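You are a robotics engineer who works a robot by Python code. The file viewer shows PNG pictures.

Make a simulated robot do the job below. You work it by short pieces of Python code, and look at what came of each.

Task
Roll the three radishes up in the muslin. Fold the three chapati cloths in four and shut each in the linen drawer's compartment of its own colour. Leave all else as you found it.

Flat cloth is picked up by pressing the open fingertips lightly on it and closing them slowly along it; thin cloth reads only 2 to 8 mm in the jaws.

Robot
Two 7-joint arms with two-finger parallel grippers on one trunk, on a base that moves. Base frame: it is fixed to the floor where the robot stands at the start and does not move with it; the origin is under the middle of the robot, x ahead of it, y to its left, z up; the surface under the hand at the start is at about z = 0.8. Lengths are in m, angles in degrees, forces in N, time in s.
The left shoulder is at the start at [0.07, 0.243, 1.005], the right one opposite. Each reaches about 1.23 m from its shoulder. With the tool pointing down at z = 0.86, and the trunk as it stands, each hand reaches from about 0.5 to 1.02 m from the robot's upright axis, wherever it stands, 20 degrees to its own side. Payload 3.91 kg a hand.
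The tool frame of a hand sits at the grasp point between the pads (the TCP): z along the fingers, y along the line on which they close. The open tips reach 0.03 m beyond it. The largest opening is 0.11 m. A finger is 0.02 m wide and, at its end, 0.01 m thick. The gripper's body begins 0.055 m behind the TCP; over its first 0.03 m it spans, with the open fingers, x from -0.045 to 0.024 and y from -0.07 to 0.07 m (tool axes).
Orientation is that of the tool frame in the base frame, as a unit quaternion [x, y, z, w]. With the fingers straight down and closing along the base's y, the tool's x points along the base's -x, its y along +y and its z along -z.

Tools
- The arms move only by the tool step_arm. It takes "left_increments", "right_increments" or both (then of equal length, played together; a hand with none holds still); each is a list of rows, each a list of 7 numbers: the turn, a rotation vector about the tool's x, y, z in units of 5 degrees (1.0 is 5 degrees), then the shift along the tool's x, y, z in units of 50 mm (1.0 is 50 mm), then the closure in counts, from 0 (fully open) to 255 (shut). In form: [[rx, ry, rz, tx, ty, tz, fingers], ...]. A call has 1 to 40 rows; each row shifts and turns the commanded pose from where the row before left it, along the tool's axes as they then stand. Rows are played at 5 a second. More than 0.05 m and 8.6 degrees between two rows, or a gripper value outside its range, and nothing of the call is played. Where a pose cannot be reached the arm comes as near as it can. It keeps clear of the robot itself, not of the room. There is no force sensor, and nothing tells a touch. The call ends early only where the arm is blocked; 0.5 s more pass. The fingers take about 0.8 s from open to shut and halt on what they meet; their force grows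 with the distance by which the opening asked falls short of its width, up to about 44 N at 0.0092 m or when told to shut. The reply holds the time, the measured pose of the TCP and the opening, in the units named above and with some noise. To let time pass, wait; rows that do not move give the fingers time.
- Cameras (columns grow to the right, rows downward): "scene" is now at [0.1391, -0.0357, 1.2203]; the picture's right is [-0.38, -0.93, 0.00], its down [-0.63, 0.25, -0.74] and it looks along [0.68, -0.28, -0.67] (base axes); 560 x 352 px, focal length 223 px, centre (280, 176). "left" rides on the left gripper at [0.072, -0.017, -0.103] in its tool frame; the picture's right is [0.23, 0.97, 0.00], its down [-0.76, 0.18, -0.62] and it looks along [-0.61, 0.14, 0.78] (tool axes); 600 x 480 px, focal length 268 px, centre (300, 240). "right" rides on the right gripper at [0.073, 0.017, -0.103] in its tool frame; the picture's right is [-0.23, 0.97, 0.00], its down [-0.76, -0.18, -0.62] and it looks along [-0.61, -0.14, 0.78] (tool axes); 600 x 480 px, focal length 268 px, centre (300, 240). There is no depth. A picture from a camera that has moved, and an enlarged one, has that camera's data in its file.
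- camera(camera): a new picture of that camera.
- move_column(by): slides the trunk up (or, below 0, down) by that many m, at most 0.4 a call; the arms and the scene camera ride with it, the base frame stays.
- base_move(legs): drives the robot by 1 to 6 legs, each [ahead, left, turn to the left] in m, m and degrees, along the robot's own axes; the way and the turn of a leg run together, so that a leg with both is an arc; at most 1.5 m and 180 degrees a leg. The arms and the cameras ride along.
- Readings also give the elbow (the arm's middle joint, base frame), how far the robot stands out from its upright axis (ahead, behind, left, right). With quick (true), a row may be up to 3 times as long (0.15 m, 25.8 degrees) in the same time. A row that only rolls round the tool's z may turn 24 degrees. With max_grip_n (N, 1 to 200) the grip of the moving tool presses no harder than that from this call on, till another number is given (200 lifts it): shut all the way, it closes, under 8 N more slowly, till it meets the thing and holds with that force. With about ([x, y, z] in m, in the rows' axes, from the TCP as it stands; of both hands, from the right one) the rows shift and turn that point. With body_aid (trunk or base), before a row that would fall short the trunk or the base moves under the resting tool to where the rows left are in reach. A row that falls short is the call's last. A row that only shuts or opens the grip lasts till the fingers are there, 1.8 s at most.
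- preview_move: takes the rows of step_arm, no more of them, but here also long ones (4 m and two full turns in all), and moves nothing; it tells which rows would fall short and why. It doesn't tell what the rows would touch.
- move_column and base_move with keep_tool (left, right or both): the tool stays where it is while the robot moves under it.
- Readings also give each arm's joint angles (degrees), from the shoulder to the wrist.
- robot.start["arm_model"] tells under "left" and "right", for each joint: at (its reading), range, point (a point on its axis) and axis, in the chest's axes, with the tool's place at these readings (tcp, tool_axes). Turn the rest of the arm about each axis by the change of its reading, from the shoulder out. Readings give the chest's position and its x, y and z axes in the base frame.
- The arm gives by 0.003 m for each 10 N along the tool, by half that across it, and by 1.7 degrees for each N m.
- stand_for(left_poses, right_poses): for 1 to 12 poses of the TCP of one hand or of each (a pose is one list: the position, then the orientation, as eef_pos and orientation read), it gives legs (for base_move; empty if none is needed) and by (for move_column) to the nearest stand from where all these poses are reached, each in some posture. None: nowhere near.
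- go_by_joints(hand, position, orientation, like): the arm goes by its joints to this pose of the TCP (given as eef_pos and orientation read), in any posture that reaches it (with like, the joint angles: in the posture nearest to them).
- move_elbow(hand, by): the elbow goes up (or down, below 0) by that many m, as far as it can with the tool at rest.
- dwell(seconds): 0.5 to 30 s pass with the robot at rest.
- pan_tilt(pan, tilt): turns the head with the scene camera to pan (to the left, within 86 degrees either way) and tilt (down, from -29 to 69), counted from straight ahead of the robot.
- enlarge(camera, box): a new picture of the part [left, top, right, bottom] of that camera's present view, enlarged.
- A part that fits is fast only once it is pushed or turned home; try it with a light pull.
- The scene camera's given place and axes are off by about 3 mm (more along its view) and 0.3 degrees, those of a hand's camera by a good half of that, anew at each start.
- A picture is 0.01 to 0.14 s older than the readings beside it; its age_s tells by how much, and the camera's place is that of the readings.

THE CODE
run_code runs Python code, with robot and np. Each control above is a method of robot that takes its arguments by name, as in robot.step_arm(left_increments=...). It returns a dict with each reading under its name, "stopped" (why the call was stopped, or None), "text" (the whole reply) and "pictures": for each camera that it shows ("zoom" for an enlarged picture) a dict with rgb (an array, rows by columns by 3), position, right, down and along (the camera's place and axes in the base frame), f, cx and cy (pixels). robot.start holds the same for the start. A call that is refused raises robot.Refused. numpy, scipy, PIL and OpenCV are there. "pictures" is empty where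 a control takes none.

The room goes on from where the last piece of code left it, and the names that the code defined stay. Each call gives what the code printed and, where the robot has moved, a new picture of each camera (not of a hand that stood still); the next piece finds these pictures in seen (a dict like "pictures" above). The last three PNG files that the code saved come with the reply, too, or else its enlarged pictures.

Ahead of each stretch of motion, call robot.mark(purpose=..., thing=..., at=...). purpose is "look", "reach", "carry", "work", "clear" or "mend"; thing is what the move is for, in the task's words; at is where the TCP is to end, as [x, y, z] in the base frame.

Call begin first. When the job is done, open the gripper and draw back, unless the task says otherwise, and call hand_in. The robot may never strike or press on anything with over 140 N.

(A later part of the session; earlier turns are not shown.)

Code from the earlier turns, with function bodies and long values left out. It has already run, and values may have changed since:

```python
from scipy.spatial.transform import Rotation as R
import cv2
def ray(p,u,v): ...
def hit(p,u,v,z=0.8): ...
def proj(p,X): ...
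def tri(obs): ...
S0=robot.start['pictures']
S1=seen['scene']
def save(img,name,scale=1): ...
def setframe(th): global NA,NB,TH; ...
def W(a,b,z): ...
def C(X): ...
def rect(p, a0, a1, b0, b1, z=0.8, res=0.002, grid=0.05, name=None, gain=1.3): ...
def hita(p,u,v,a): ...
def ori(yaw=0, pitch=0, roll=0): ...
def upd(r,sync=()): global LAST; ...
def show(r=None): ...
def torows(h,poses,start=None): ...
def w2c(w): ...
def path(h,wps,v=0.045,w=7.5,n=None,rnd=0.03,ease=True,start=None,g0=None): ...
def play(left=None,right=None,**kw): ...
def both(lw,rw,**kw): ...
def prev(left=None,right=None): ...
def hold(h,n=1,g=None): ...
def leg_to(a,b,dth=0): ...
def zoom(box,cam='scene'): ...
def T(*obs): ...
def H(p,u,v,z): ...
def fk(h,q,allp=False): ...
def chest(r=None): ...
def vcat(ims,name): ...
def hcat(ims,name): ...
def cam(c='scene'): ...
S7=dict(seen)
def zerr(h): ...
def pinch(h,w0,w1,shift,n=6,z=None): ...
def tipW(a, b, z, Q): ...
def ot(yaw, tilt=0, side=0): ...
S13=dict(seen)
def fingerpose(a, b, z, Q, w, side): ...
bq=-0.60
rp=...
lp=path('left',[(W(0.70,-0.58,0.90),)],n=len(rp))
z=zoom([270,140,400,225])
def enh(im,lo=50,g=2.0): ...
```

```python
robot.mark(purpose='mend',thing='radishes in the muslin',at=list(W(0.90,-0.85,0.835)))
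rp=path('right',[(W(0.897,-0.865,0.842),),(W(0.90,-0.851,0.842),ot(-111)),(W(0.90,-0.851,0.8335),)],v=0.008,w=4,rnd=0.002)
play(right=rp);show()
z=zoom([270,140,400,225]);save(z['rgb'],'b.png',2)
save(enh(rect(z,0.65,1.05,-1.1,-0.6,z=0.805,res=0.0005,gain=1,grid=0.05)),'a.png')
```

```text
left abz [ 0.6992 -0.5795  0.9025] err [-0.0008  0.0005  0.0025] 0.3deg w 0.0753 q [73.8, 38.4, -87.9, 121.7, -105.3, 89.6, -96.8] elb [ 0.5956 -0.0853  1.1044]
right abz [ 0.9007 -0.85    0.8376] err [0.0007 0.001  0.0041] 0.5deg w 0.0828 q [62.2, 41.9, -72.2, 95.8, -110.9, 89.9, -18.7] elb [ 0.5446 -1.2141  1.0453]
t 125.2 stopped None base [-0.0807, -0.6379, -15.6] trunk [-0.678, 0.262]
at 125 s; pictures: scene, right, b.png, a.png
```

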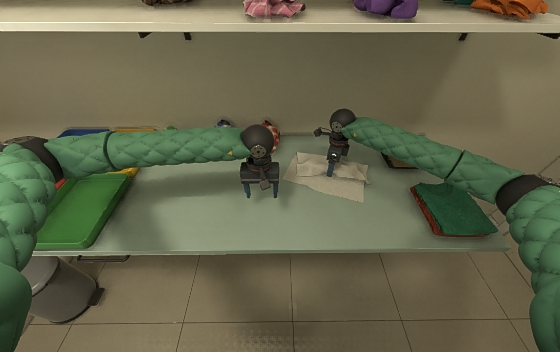

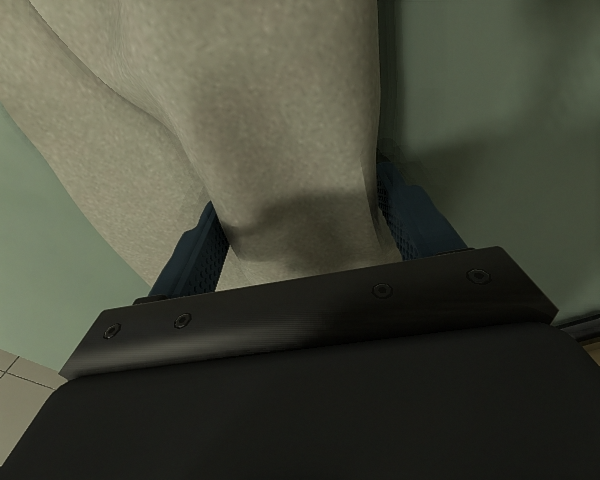

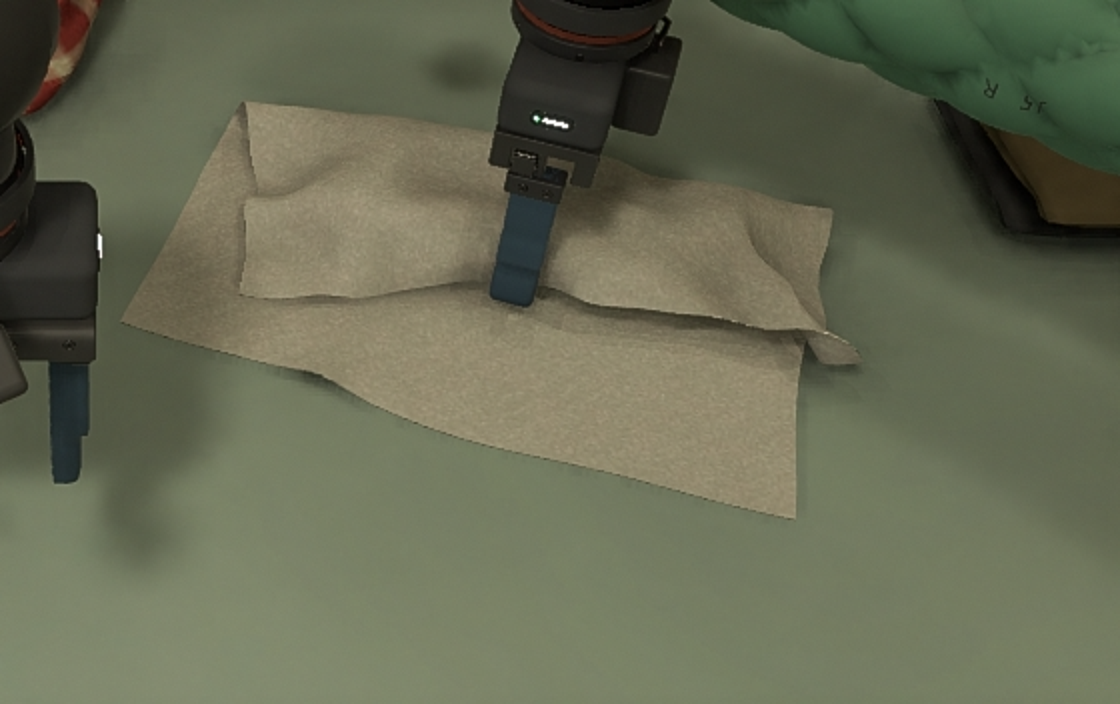

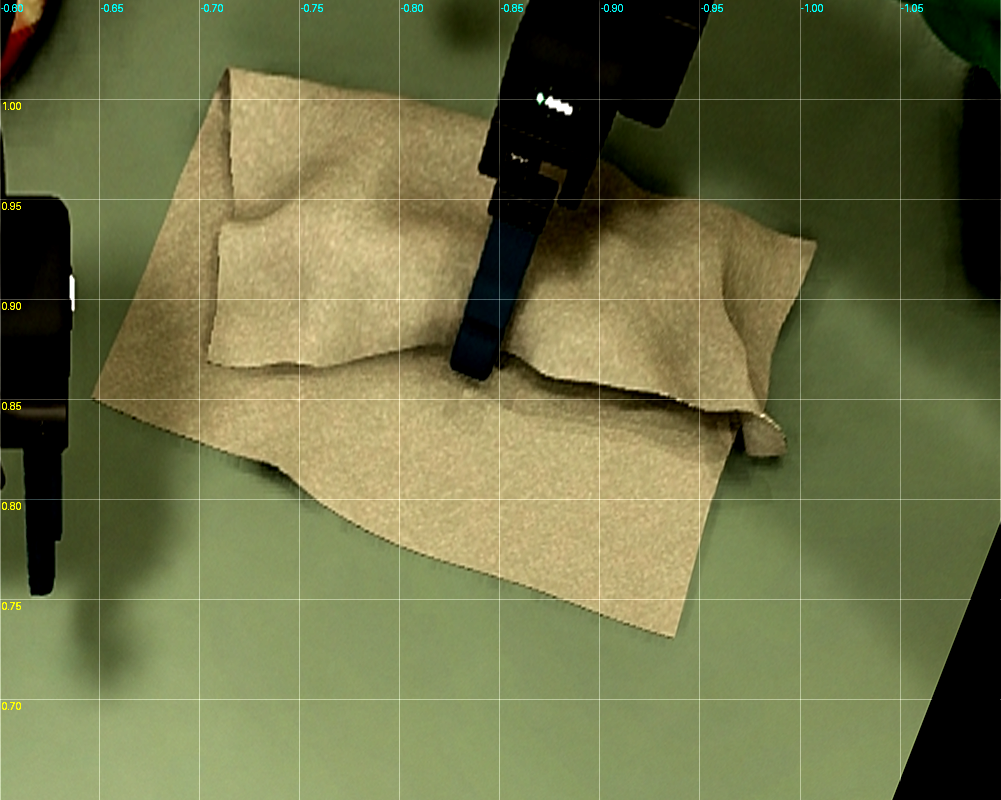

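```python
class Fr:
    def __init__(s,a,b,yaw):
        s.o=W(a,b,0);s.yaw=yaw;t=np.radians(yaw);s.u=NA*np.cos(t)+NB*np.sin(t);s.v=-NA*np.sin(t)+NB*np.cos(t)
    def P(s,u,v,z): return s.o+s.u*u+s.v*v+np.array([0,0,z])
    def L(s,X): X=np.array(X)-s.o;return np.array([X@s.u,X@s.v,X[2]])
    def Q(s,yaw=0,tilt=0,side=0): return R.from_rotvec(-s.v*np.radians(tilt))*R.from_rotvec(s.u*np.radians(side))*ori(s.yaw+yaw)
    def tip(s,u,v,z,Q,w=None):
        return (s.P(u,v,z)-Q.apply([0,0,0.03]),Q,None if w is None else w2c(w))
    def hit(s,p,x,y,z): return s.L(hit(p,x,y,z))
    def rect(s,p,u0,u1,v0,v1,z=0.802,res=0.0005,grid=0.02,gain=1.0):
        global NA,NB
        na,nb=NA,NB;NA,NB=s.u,s.v
        q=dict(p);q['position']=np.array(p['position'])-s.o
        try: return rect(q,u0,u1,v0,v1,z=z,res=res,grid=grid,gain=gain)
        finally: NA,NB=na,nb
F=Fr(0.90,-0.85,-21)
robot.mark(purpose='clear',thing='radishes in the muslin',at=list(F.P(0,0,0.89)))
play(right=hold('right',1,w2c(0.096)),max_grip_n=200)
rp=path('right',[(F.P(0,0,0.89),),(F.P(-0.07,-0.07,0.895),F.Q(-40)),(F.P(-0.119,-0.10,0.875),F.Q(0),w2c(0.065))],v=0.03)
lp=path('left',[(F.P(-0.16,0.17,0.895),F.Q(5)),(F.P(-0.113,0.13,0.875),F.Q(0),w2c(0.065))],n=len(rp))
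robot.mark(purpose='reach',thing='muslin near edge',at=list(F.P(-0.119,-0.10,0.875)))
r=prev(lp,rp)
play(lp,rp,max_grip_n=200);show()
a=F.rect(cam('left'),-0.17,0.07,0.0,0.22);b=F.rect(cam('right'),-0.17,0.07,-0.2,0.0,gain=1.2);hcat([a,b],'a.png')
```

```text
every row is in reach
left abz [ 0.8407 -0.6864  0.8791] err [-0.0004  0.0017  0.0041] 0.2deg w 0.0654 q [76.0, 23.3, -88.9, 97.2, -103.7, 87.0, -126.7] elb [ 0.6599 -0.2125  1.1044]
right abz [ 0.7521 -0.9     0.8759] err [-0.0009  0.0007  0.0009] 0.2deg w 0.0648 q [64.3, 56.6, -77.4, 117.9, -107.1, 88.2, -99.1] elb [ 0.4624 -1.3075  1.0985]
t 135.2 stopped None base [-0.0807, -0.6379, -15.6] trunk [-0.678, 0.262]
at 135 s; pictures: scene, right, left, a.png
```

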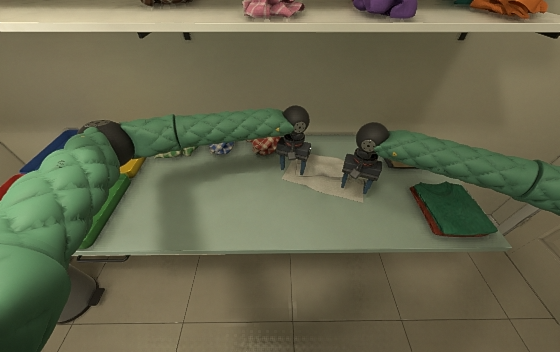

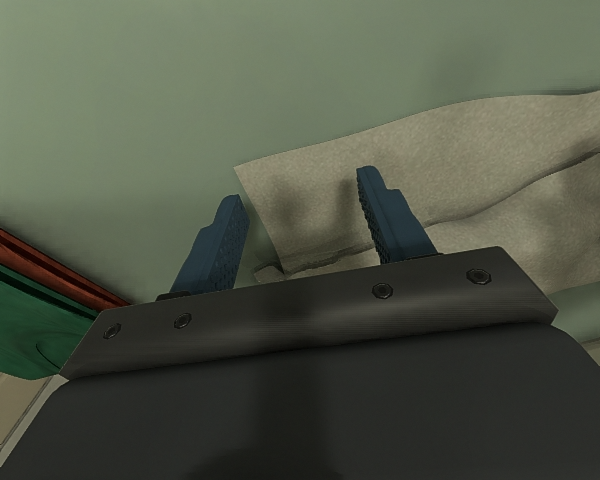

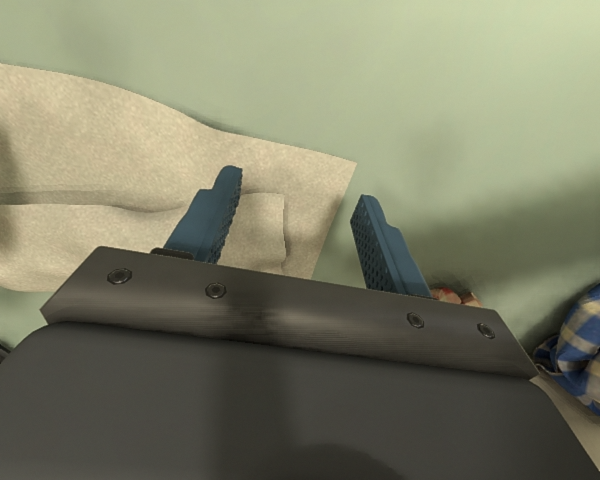

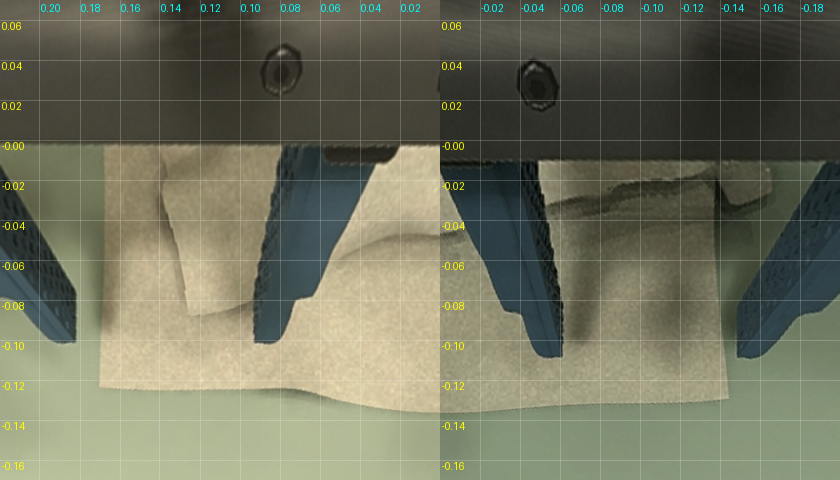

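```python
robot.mark(purpose='reach',thing='muslin near edge',at=list(F.P(-0.125,-0.1025,0.831)))
lp,rp=both([(F.P(-0.119,0.1275,0.8278),)],[(F.P(-0.125,-0.1025,0.8288),)],v=0.012)
play(lp,rp);show()
robot.mark(purpose='work',thing='muslin near edge',at=list(F.P(-0.125,-0.078,0.831)))
play(pinch('left',0.065,0.0,-F.v*0.024,n=13)+hold('left',0),pinch('right',0.065,0.0,F.v*0.024,n=13));show()
z1=zoom([150,40,450,280],'left');z2=zoom([150,40,450,280],'right');hcat([z1['rgb'],z2['rgb']],'a.png')
```

```text
left abz [ 0.8341 -0.6885  0.8307] err [-0.0005 -0.0001  0.0029] 0.2deg w 0.0654 q [73.5, 22.9, -90.8, 96.2, -106.4, 84.3, -126.7] elb [ 0.6559 -0.2169  1.086 ]
right abz [ 0.7462 -0.8991  0.831 ] err [-0.0004  0.0018  0.0022] 0.2deg w 0.0648 q [61.3, 56.2, -78.9, 116.8, -110.4, 85.3, -99.2] elb [ 0.4533 -1.3106  1.082 ]
t 136.5 stopped None base [-0.0807, -0.6379, -15.6] trunk [-0.678, 0.262]
left abz [ 0.8259 -0.7088  0.8316] err [-0.0001  0.0019  0.0038] 0.5deg w 0.002 q [73.5, 21.1, -90.9, 95.9, -106.4, 84.8, -125.4] elb [ 0.6601 -0.2337  1.0852]
right abz [ 0.7554 -0.8798  0.8328] err [ 0.0002 -0.0013  0.004 ] 0.4deg w 0.0018 q [61.7, 53.7, -78.9, 115.6, -110.5, 86.2, -98.0] elb [ 0.4742 -1.2939  1.0725]
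t 139.6 stopped None base [-0.0807, -0.6379, -15.6] trunk [-0.678, 0.262]
at 140 s; pictures: scene, right, left, a.png
```

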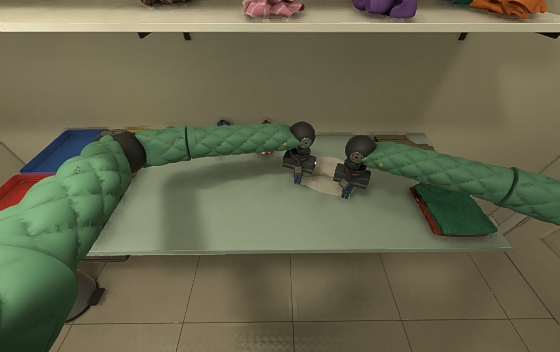

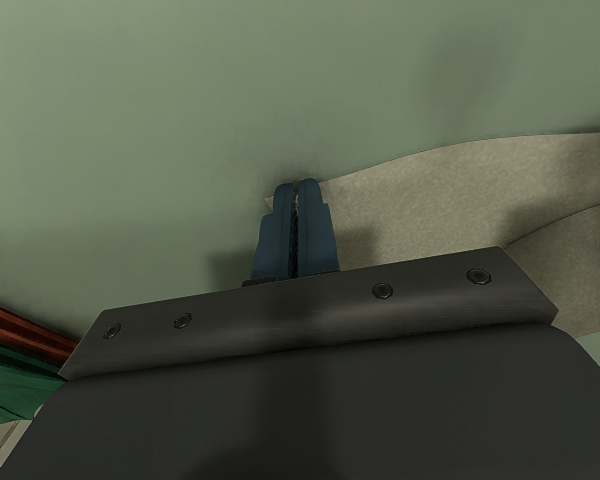

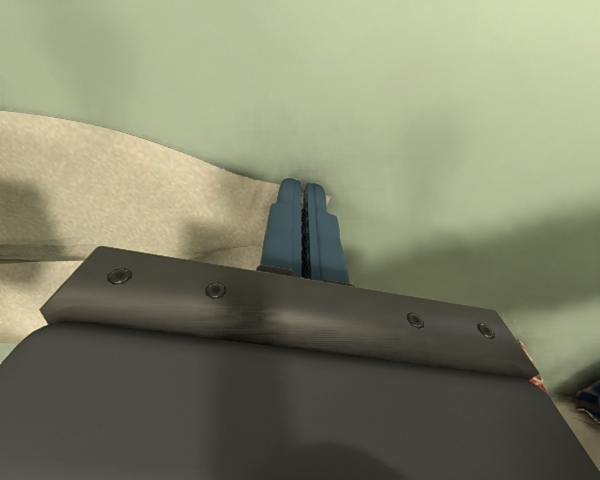

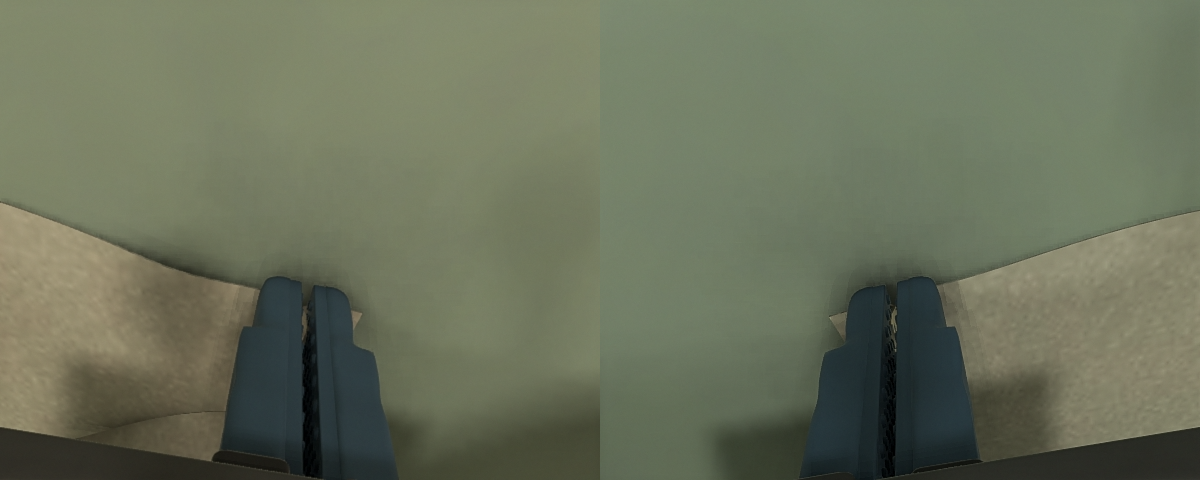

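```python
robot.mark(purpose='work',thing='muslin',at=list(F.P(0.02,-0.08,0.87)))
def arc(v,du): return [F.tip(-0.108-du,v,0.838,F.Q(0,0)),F.tip(-0.078-du*0.7,v,0.872+du*0.7,F.Q(0,-5)),F.tip(-0.035,v,0.886+du,F.Q(0,-12))]
lp,rp=both(arc(0.107,0),arc(-0.082,0.005),v=0.014,w=4)
r=prev(lp,rp);play(lp,rp);show()
z=zoom([270,130,400,215]);save(z['rgb'],'b.png',2)
```

```text
every row is in reach
left abz [ 0.9113 -0.7373  0.9181] err [-0.0002  0.0025  0.0028] 0.1deg w 0.002 q [79.3, 12.7, -87.0, 77.5, -92.4, 96.4, -135.7] elb [ 0.6905 -0.3102  1.1355]
right abz [ 0.8424 -0.9154  0.923 ] err [-0.0014  0.0009  0.0027] 0.3deg w 0.0018 q [69.1, 51.0, -74.3, 101.7, -92.4, 95.5, -109.7] elb [ 0.5119 -1.2757  1.1133]
t 142.5 stopped None base [-0.0807, -0.6379, -15.6] trunk [-0.678, 0.262]
at 143 s; pictures: scene, right, left, b.png
```

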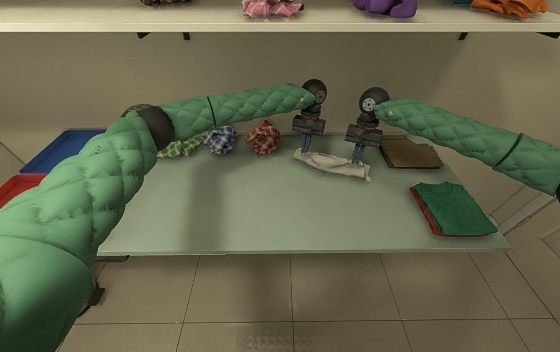

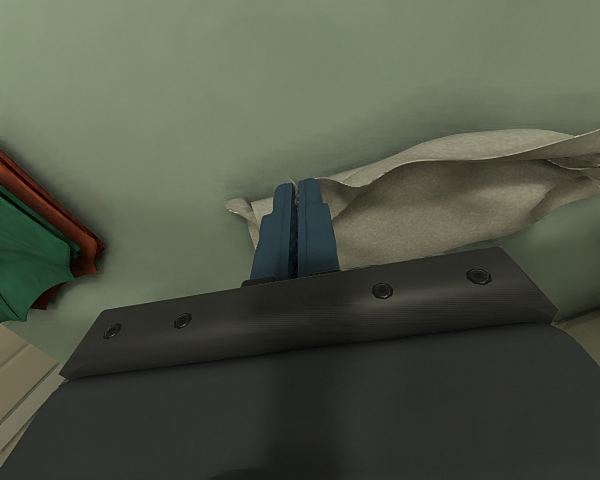

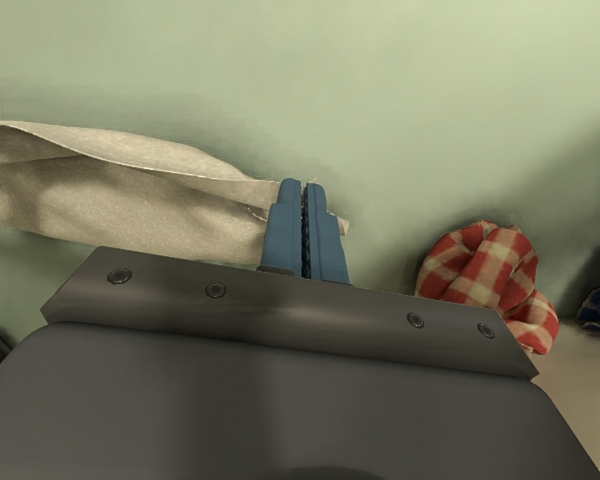

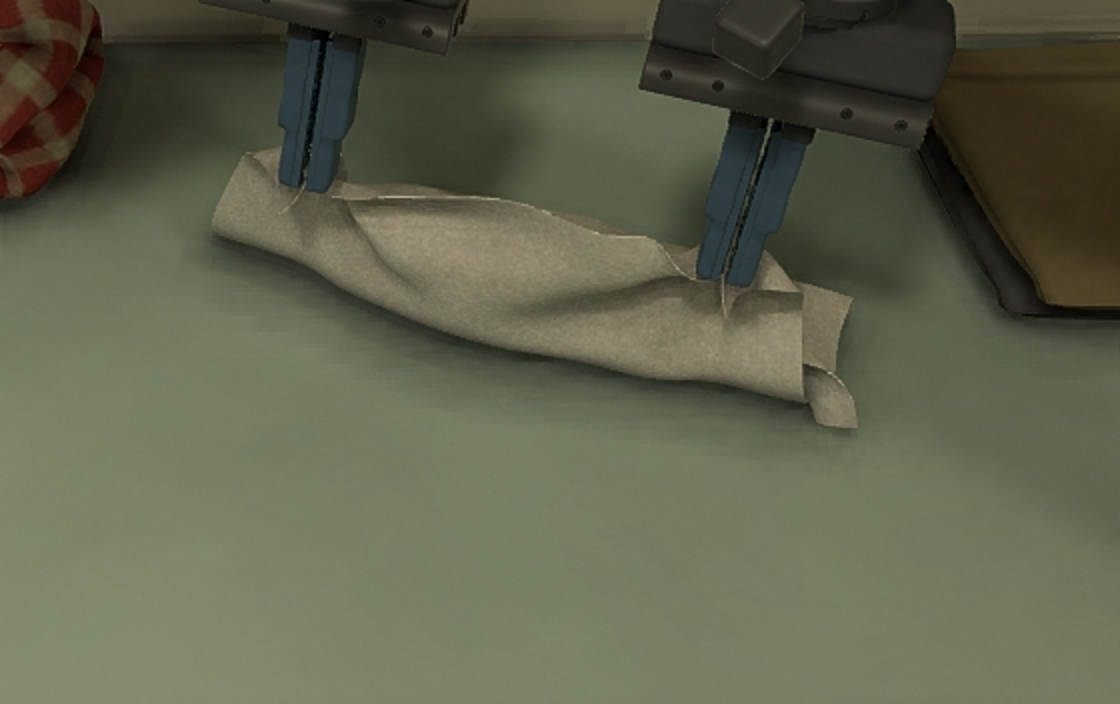

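```python
def arc(v,du): return [F.tip(0.005,v,0.876+du,F.Q(0,-18)),F.tip(0.036,v,0.846,F.Q(0,-22))]
lp,rp=both(arc(0.113,0),arc(-0.089,0.003),v=0.012,w=4)
r=prev(lp,rp);play(lp,rp);show()
z=zoom([280,130,390,200]);save(z['rgb'],'b.png',2)
a=F.rect(cam('left'),-0.1,0.1,0.0,0.22,z=0.83);b=F.rect(cam('right'),-0.1,0.1,-0.2,0.0,z=0.83,gain=1.2);hcat([a,b],'a.png')
```

```text
every row is in reach
left abz [ 0.9841 -0.7605  0.8781] err [-0.0005  0.001   0.0043] 0.1deg w 0.002 q [78.6, 1.0, -88.6, 50.9, -89.2, 102.2, -149.9] elb [ 0.6938 -0.4212  1.1274]
right abz [ 0.9115 -0.9472  0.875 ] err [-0.0007  0.0028  0.0012] 0.1deg w 0.0018 q [68.3, 45.2, -74.6, 83.6, -87.0, 99.3, -121.3] elb [ 0.5443 -1.2381  1.0941]
t 145.1 stopped None base [-0.0807, -0.6379, -15.6] trunk [-0.678, 0.262]
at 145 s; pictures: scene, right, left, b.png, a.png
```

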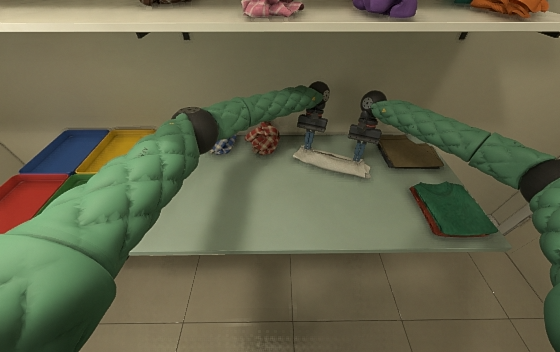

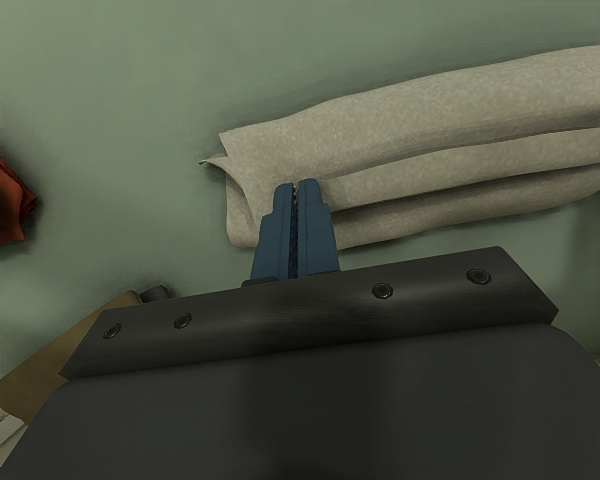

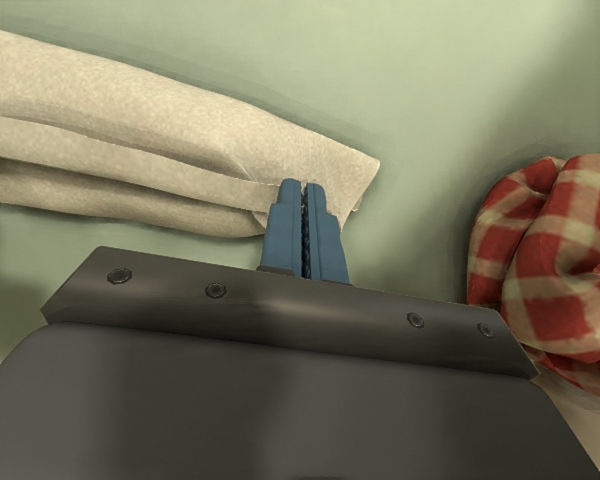

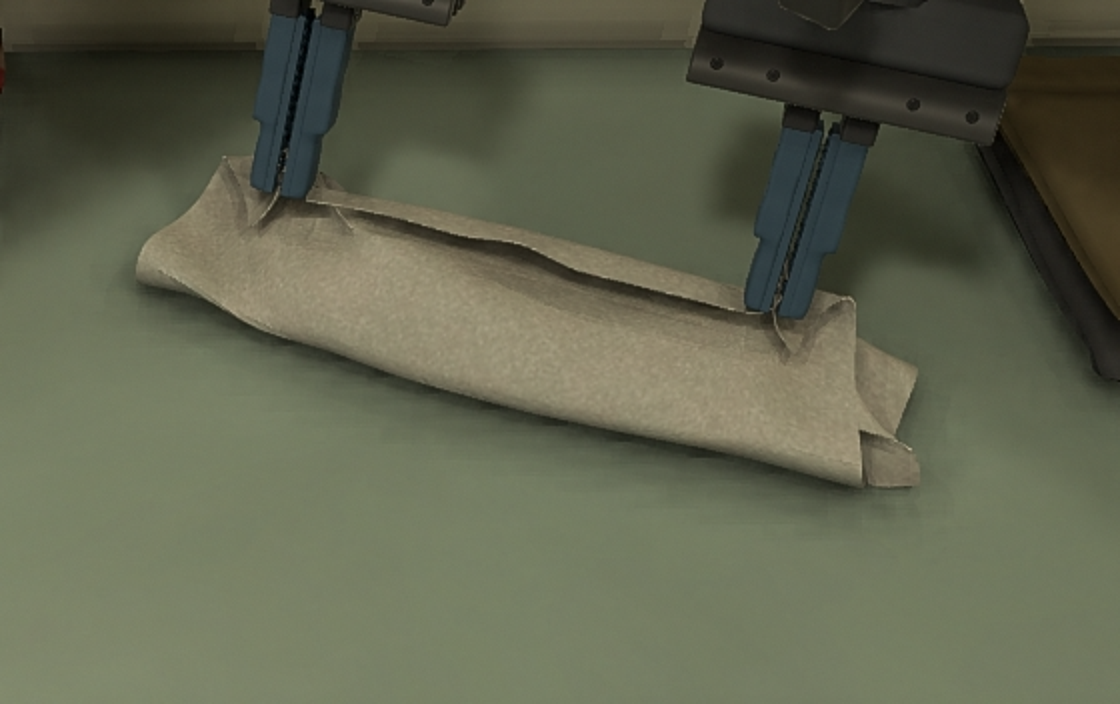

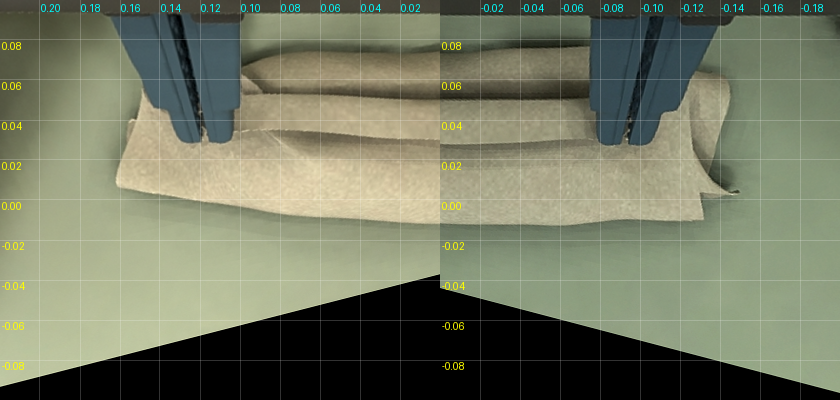

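```python
robot.mark(purpose='clear',thing='muslin',at=list(F.P(0.0,-0.11,0.90)))
play(pinch('left',0.0,0.045,F.v*0.018+F.u*0.004,n=4),pinch('right',0.0,0.045,-F.v*0.018+F.u*0.004,n=4))
lp,rp=both([F.tip(0.046,0.131,0.868,F.Q(0,-18)),F.tip(0.0,0.131,0.885,F.Q(0,-5))],[F.tip(0.046,-0.107,0.868,F.Q(0,-18)),F.tip(0.0,-0.107,0.885,F.Q(0,-5))],v=0.02,w=5)
play(lp,rp);show()
z=zoom([280,130,390,200]);save(z['rgb'],'b.png',2)
a=F.rect(cam('left'),-0.1,0.13,0.0,0.22,z=0.83);b=F.rect(cam('right'),-0.1,0.13,-0.2,0.0,z=0.83,gain=1.2);hcat([a,b],'a.png')
```

```text
left abz [ 0.95   -0.7264  0.919 ] err [0.0006 0.0023 0.0041] 0.2deg w 0.0446 q [80.4, 13.6, -87.8, 76.0, -96.0, 91.1, -138.4] elb [ 0.6924 -0.303   1.1456]
right abz [ 0.8609 -0.9503  0.9174] err [-0.0032  0.0005  0.0025] 0.2deg w 0.0451 q [69.0, 53.1, -74.3, 101.6, -98.4, 92.6, -112.4] elb [ 0.4925 -1.2887  1.117 ]
t 148.6 stopped None base [-0.0807, -0.6379, -15.6] trunk [-0.678, 0.262]
at 149 s; pictures: scene, right, left, b.png, a.png
```

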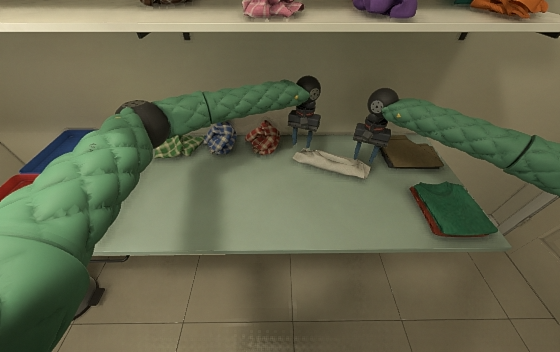

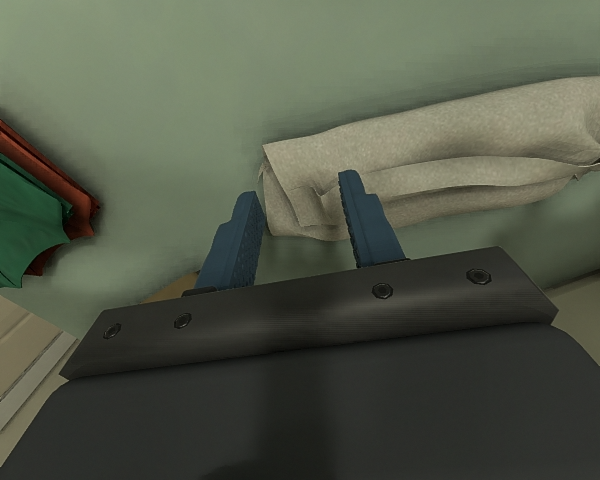

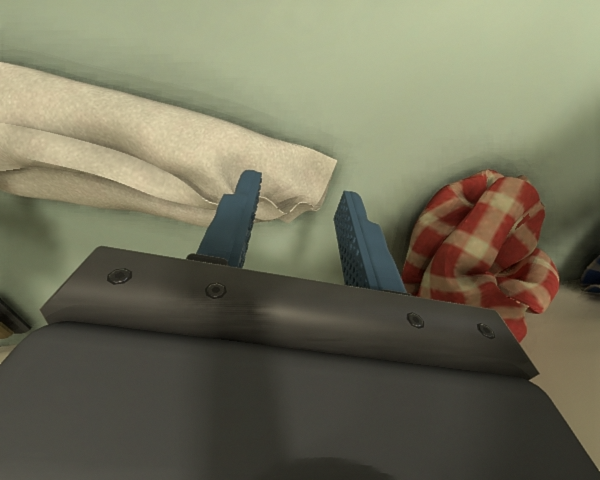

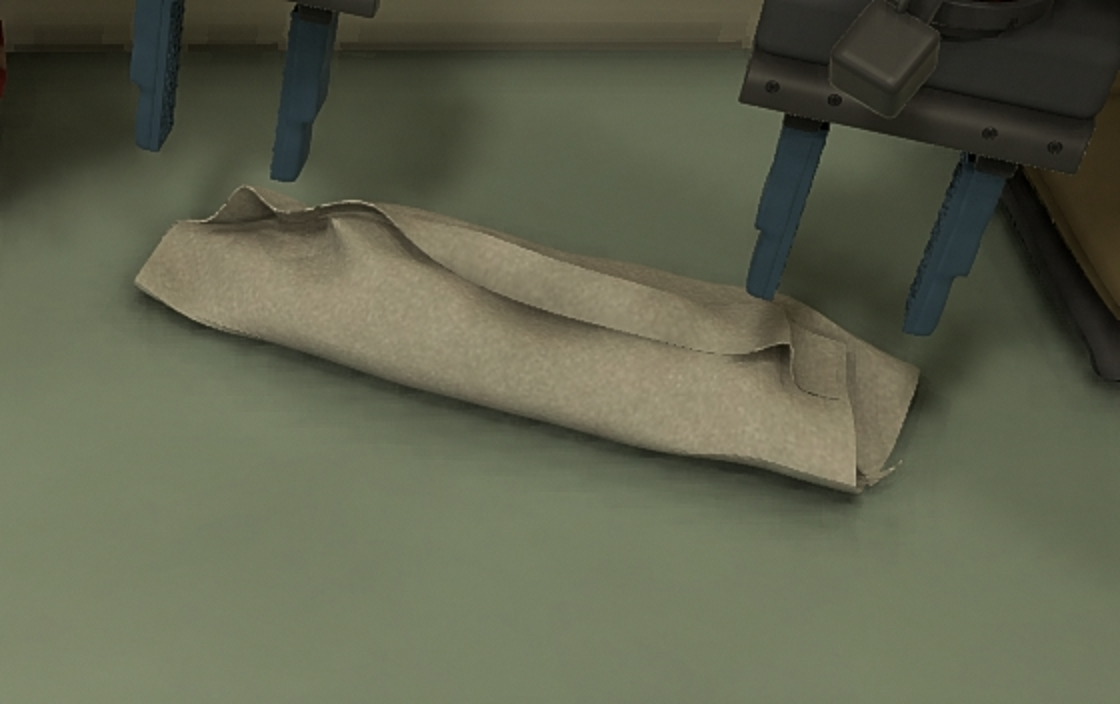

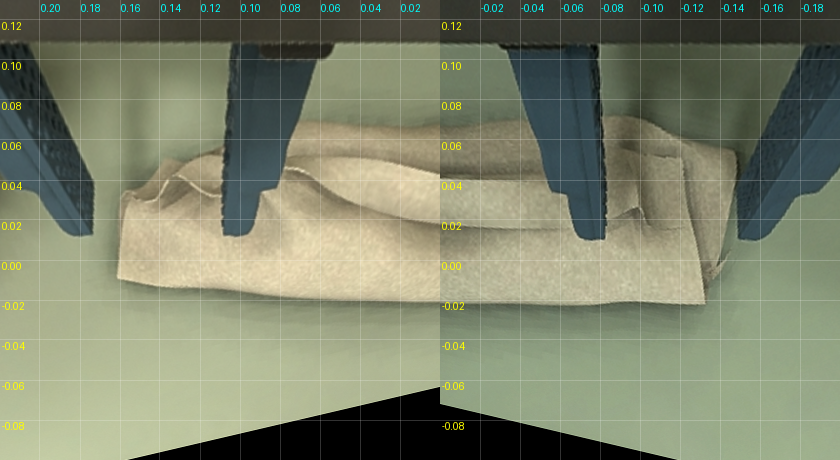

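```python
S15=dict(seen)
z1=zoom([200,110,440,270],'right');z2=zoom([100,110,340,270],'left');hcat([z2['rgb'],z1['rgb']],'a.png')
X=T((S15['right'],322,191),(z,789/2,345/2));print(F.L(W(*X)))
X=T((S15['right'],264,145),(z,856/2,487/2));print(F.L(W(*X)))
X=T((S15['left'],337,159),(z,136/2,284/2));print(F.L(W(*X)))
```

```text
[ 0.8758 -0.942   0.8583] [array([ 2.3, -0.3]), array([2. , 0.5])]
[ 0.0104 -0.0946  0.8583]
[ 0.8338 -0.9654  0.8236] [array([ 1.4, -0.5]), array([1.5, 0. ])]
[-0.0205 -0.1314  0.8236]
[ 0.9497 -0.6948  0.8269] [array([1.2, 0.2]), array([1. , 0.3])]
[-0.0093  0.1627  0.8269]
at 149 s; pictures: a.png
```

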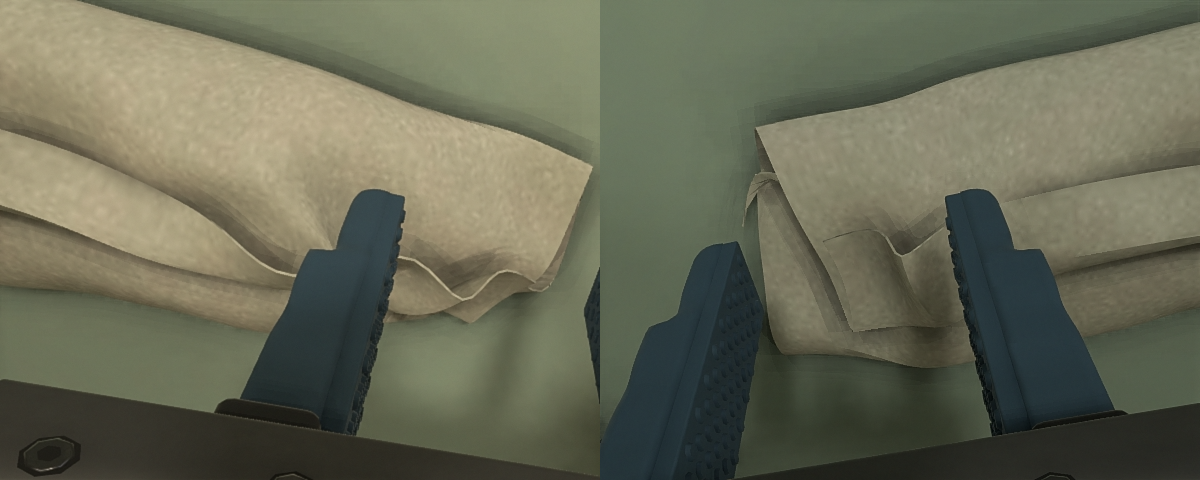

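```python
robot.mark(purpose='mend',thing='muslin hem',at=list(F.P(0.045,0.07,0.872)))
lp=path('left',[F.tip(0.002,0.085,0.865,F.Q(0,0),0.004),F.tip(0.004,0.078,0.840,F.Q(0,0),0.0),F.tip(0.042,0.074,0.840,F.Q(0,0))],v=0.014,rnd=0.006)
rp=path('right',[(W(0.76,-1.06,0.96),ot(0),0)],n=len(lp))
r=prev(lp,rp);play(lp,rp);show()
z=zoom([280,130,390,200]);save(z['rgb'],'a.png',1.5)
play(path('left',[F.tip(0.042,0.0,0.840,F.Q(0,0))],v=0.018));show()
z=zoom([280,130,390,200]);save(z['rgb'],'b.png',1.5)
```

```text
every row is in reach
left abz [ 0.9651 -0.7949  0.8734] err [-0.0006  0.001   0.0034] 0.2deg w 0.0 q [78.3, 6.9, -89.6, 69.0, -100.9, 84.6, -138.3] elb [ 0.6952 -0.3649  1.1233]
right abz [ 0.7579 -1.0596  0.9613] err [-0.0021  0.0004  0.0013] 0.3deg w 0.1099 q [68.8, 70.7, -73.4, 116.2, -98.3, 89.4, -135.8] elb [ 0.36   -1.3758  1.1645]
t 151.2 stopped None base [-0.0807, -0.6379, -15.6] trunk [-0.678, 0.262]
left abz [ 0.9376 -0.863   0.8734] err [-0.0016  0.002   0.0034] 0.2deg w 0.0 q [78.2, 1.4, -90.1, 67.0, -101.2, 84.8, -134.6] elb [ 0.6927 -0.4191  1.1239]
right abz [ 0.7575 -1.0594  0.9629] err [-0.0025  0.0006  0.0029] 0.3deg w 0.1099 q [68.9, 70.6, -73.4, 116.2, -98.3, 89.5, -135.6] elb [ 0.3619 -1.3752  1.1647]
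t 152.9 stopped None base [-0.0807, -0.6379, -15.6] trunk [-0.678, 0.262]
at 153 s; pictures: scene, right, left, a.png, b.png
```

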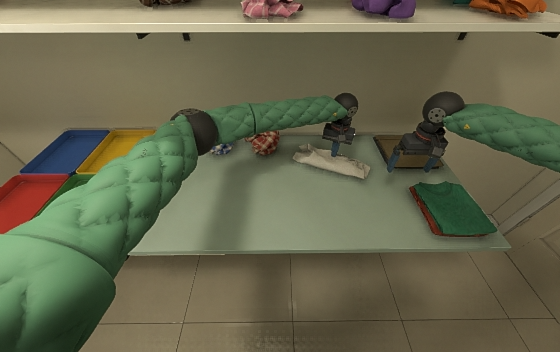

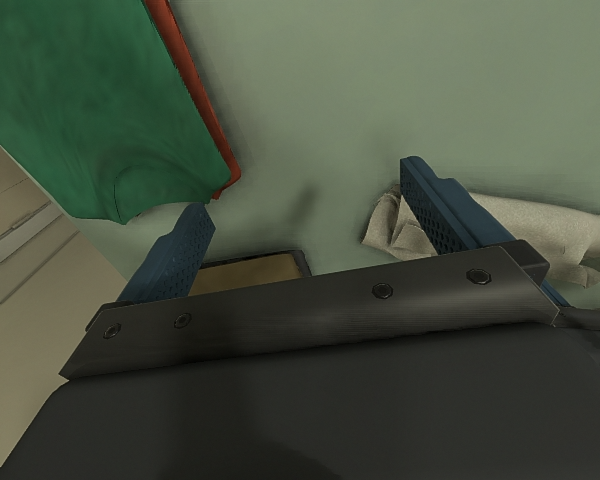

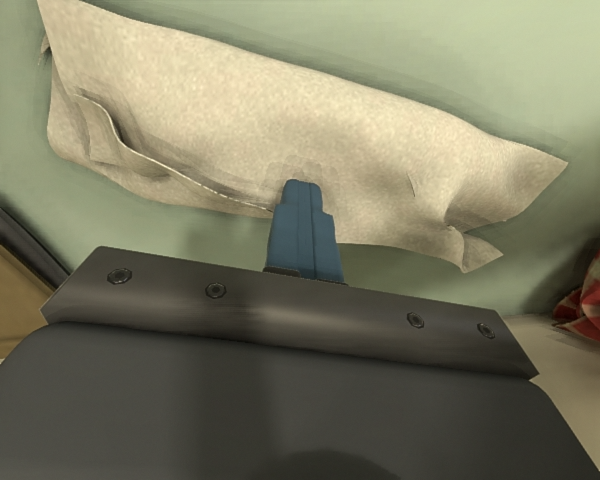

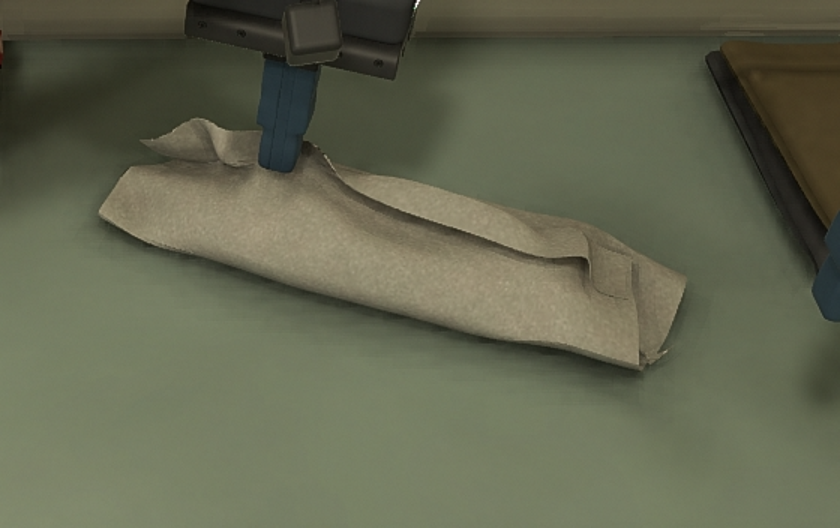

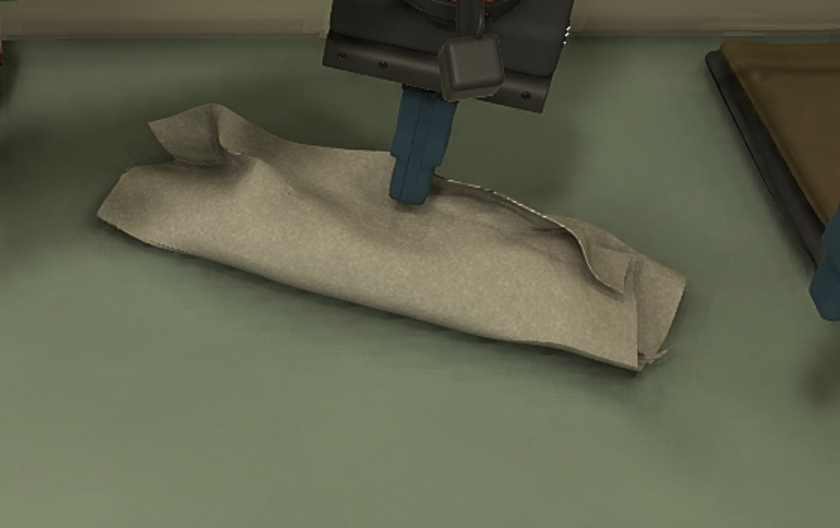

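```python
lp=path('left',[F.tip(0.044,-0.075,0.839,F.Q(0,0)),F.tip(0.047,-0.108,0.834,F.Q(0,0)),F.tip(0.072,-0.112,0.834,F.Q(0,0)),F.tip(0.07,-0.10,0.88,F.Q(0,0)),F.tip(0.03,0.0,0.91,F.Q(0,0),0.03)],v=0.018,rnd=0.006)
rp=path('right',[(W(0.66,-1.09,0.96),)],n=8)
r=prev(lp,rp);play(lp,rp);show()
z=zoom([280,130,390,200]);save(z['rgb'],'b.png',2)
a=F.rect(cam('left'),-0.08,0.13,-0.2,0.22,z=0.83);save(a,'a.png')
```

```text
every row is in reach
left abz [ 0.9265 -0.8582  0.9425] err [-0.0015  0.0026  0.0025] 0.3deg w 0.0329 q [81.7, 3.1, -87.8, 71.7, -98.8, 88.7, -132.5] elb [ 0.7007 -0.4022  1.1561]
right abz [ 0.6586 -1.0886  0.9616] err [-0.0014  0.0014  0.0016] 0.3deg w 0.1099 q [65.4, 81.8, -72.8, 127.0, -97.7, 85.9, -135.2] elb [ 0.2679 -1.4067  1.1971]
t 157.5 stopped None base [-0.0807, -0.6379, -15.6] trunk [-0.678, 0.262]
at 158 s; pictures: scene, right, left, b.png, a.png
```

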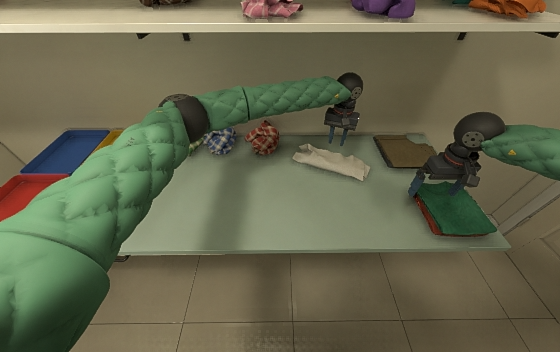

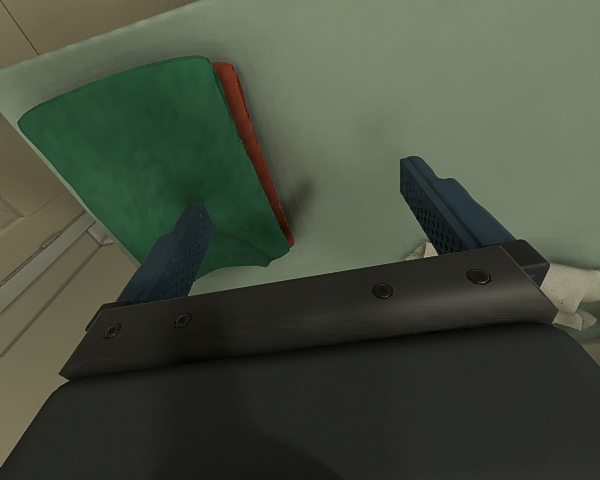

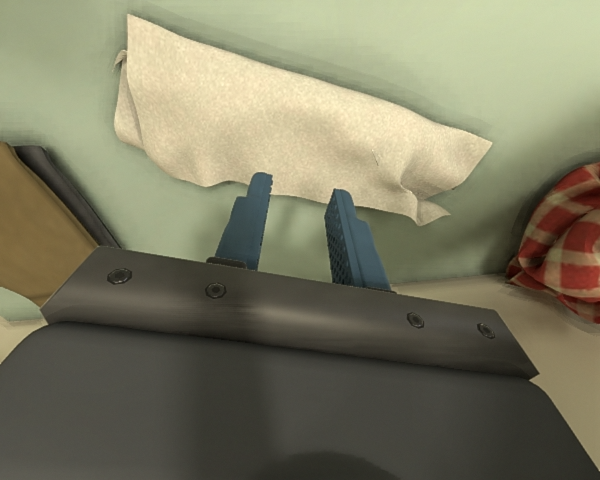

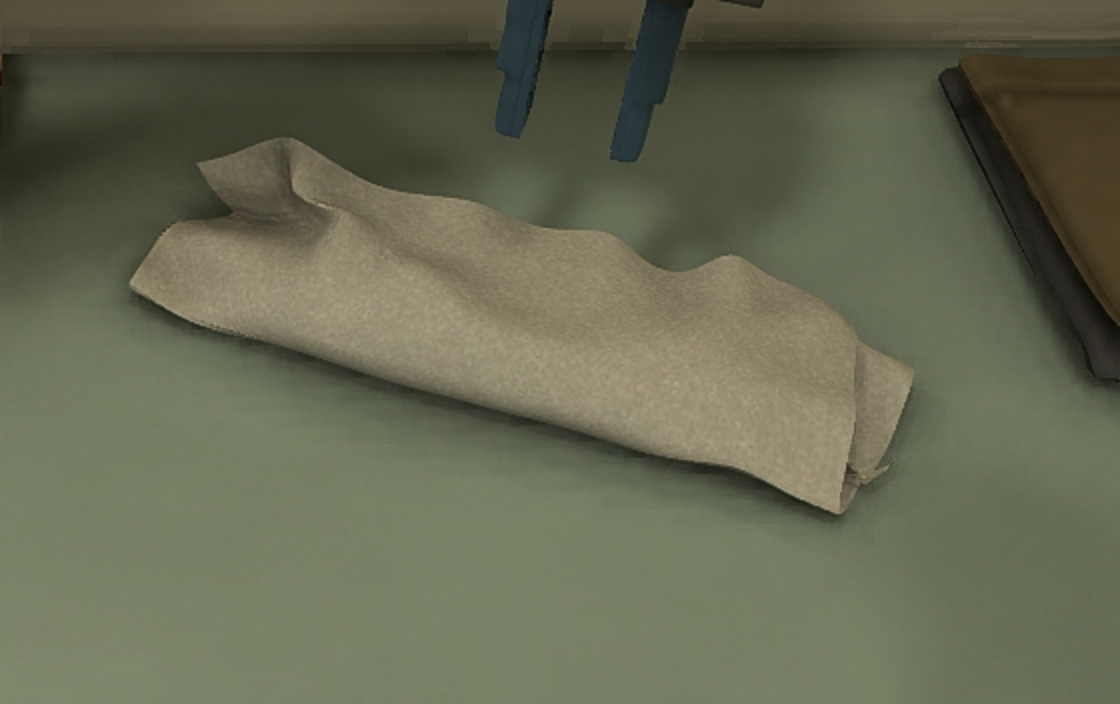

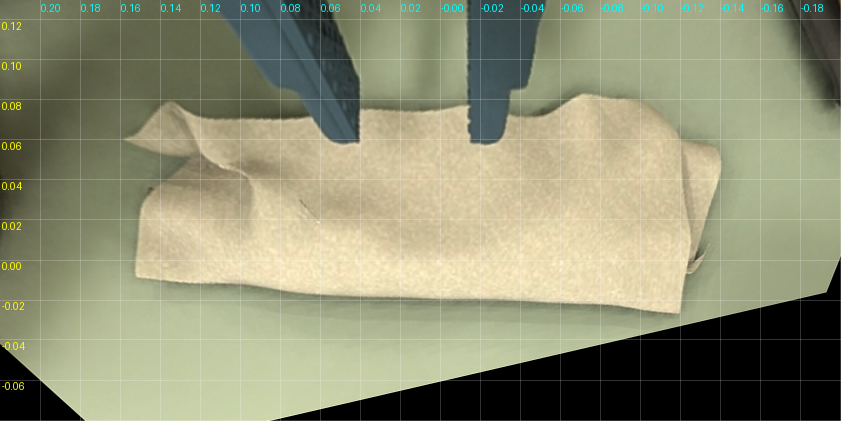

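```python
vcat([cv2.resize(S0['scene']['rgb'][180:225,130:420],None,fx=4,fy=4,interpolation=cv2.INTER_CUBIC),cv2.resize(S1['rgb'][240:315,100:220],None,fx=4,fy=4,interpolation=cv2.INTER_CUBIC),cv2.resize(S7['scene']['rgb'][240:280,0:240],None,fx=4,fy=4,interpolation=cv2.INTER_CUBIC),cv2.resize(S13['scene']['rgb'][240:280,0:240],None,fx=4,fy=4,interpolation=cv2.INTER_CUBIC)],'a.png')
T((S0['scene'],255,207),(S1,125,302),(S13['scene'],78,261))
T((S0['scene'],309,204),(S1,192,265),(S13['scene'],128,261))
```

```text
[0.5558 0.0258 0.7285] [array([0.6, 0.3]), array([-0.7,  0.6]), array([-0. , -0.3])]
[ 0.5598 -0.1295  0.7154] [array([-0.2,  0.5]), array([ 0. , -0.6]), array([-0.,  0.])]
at 158 s; pictures: a.png
```

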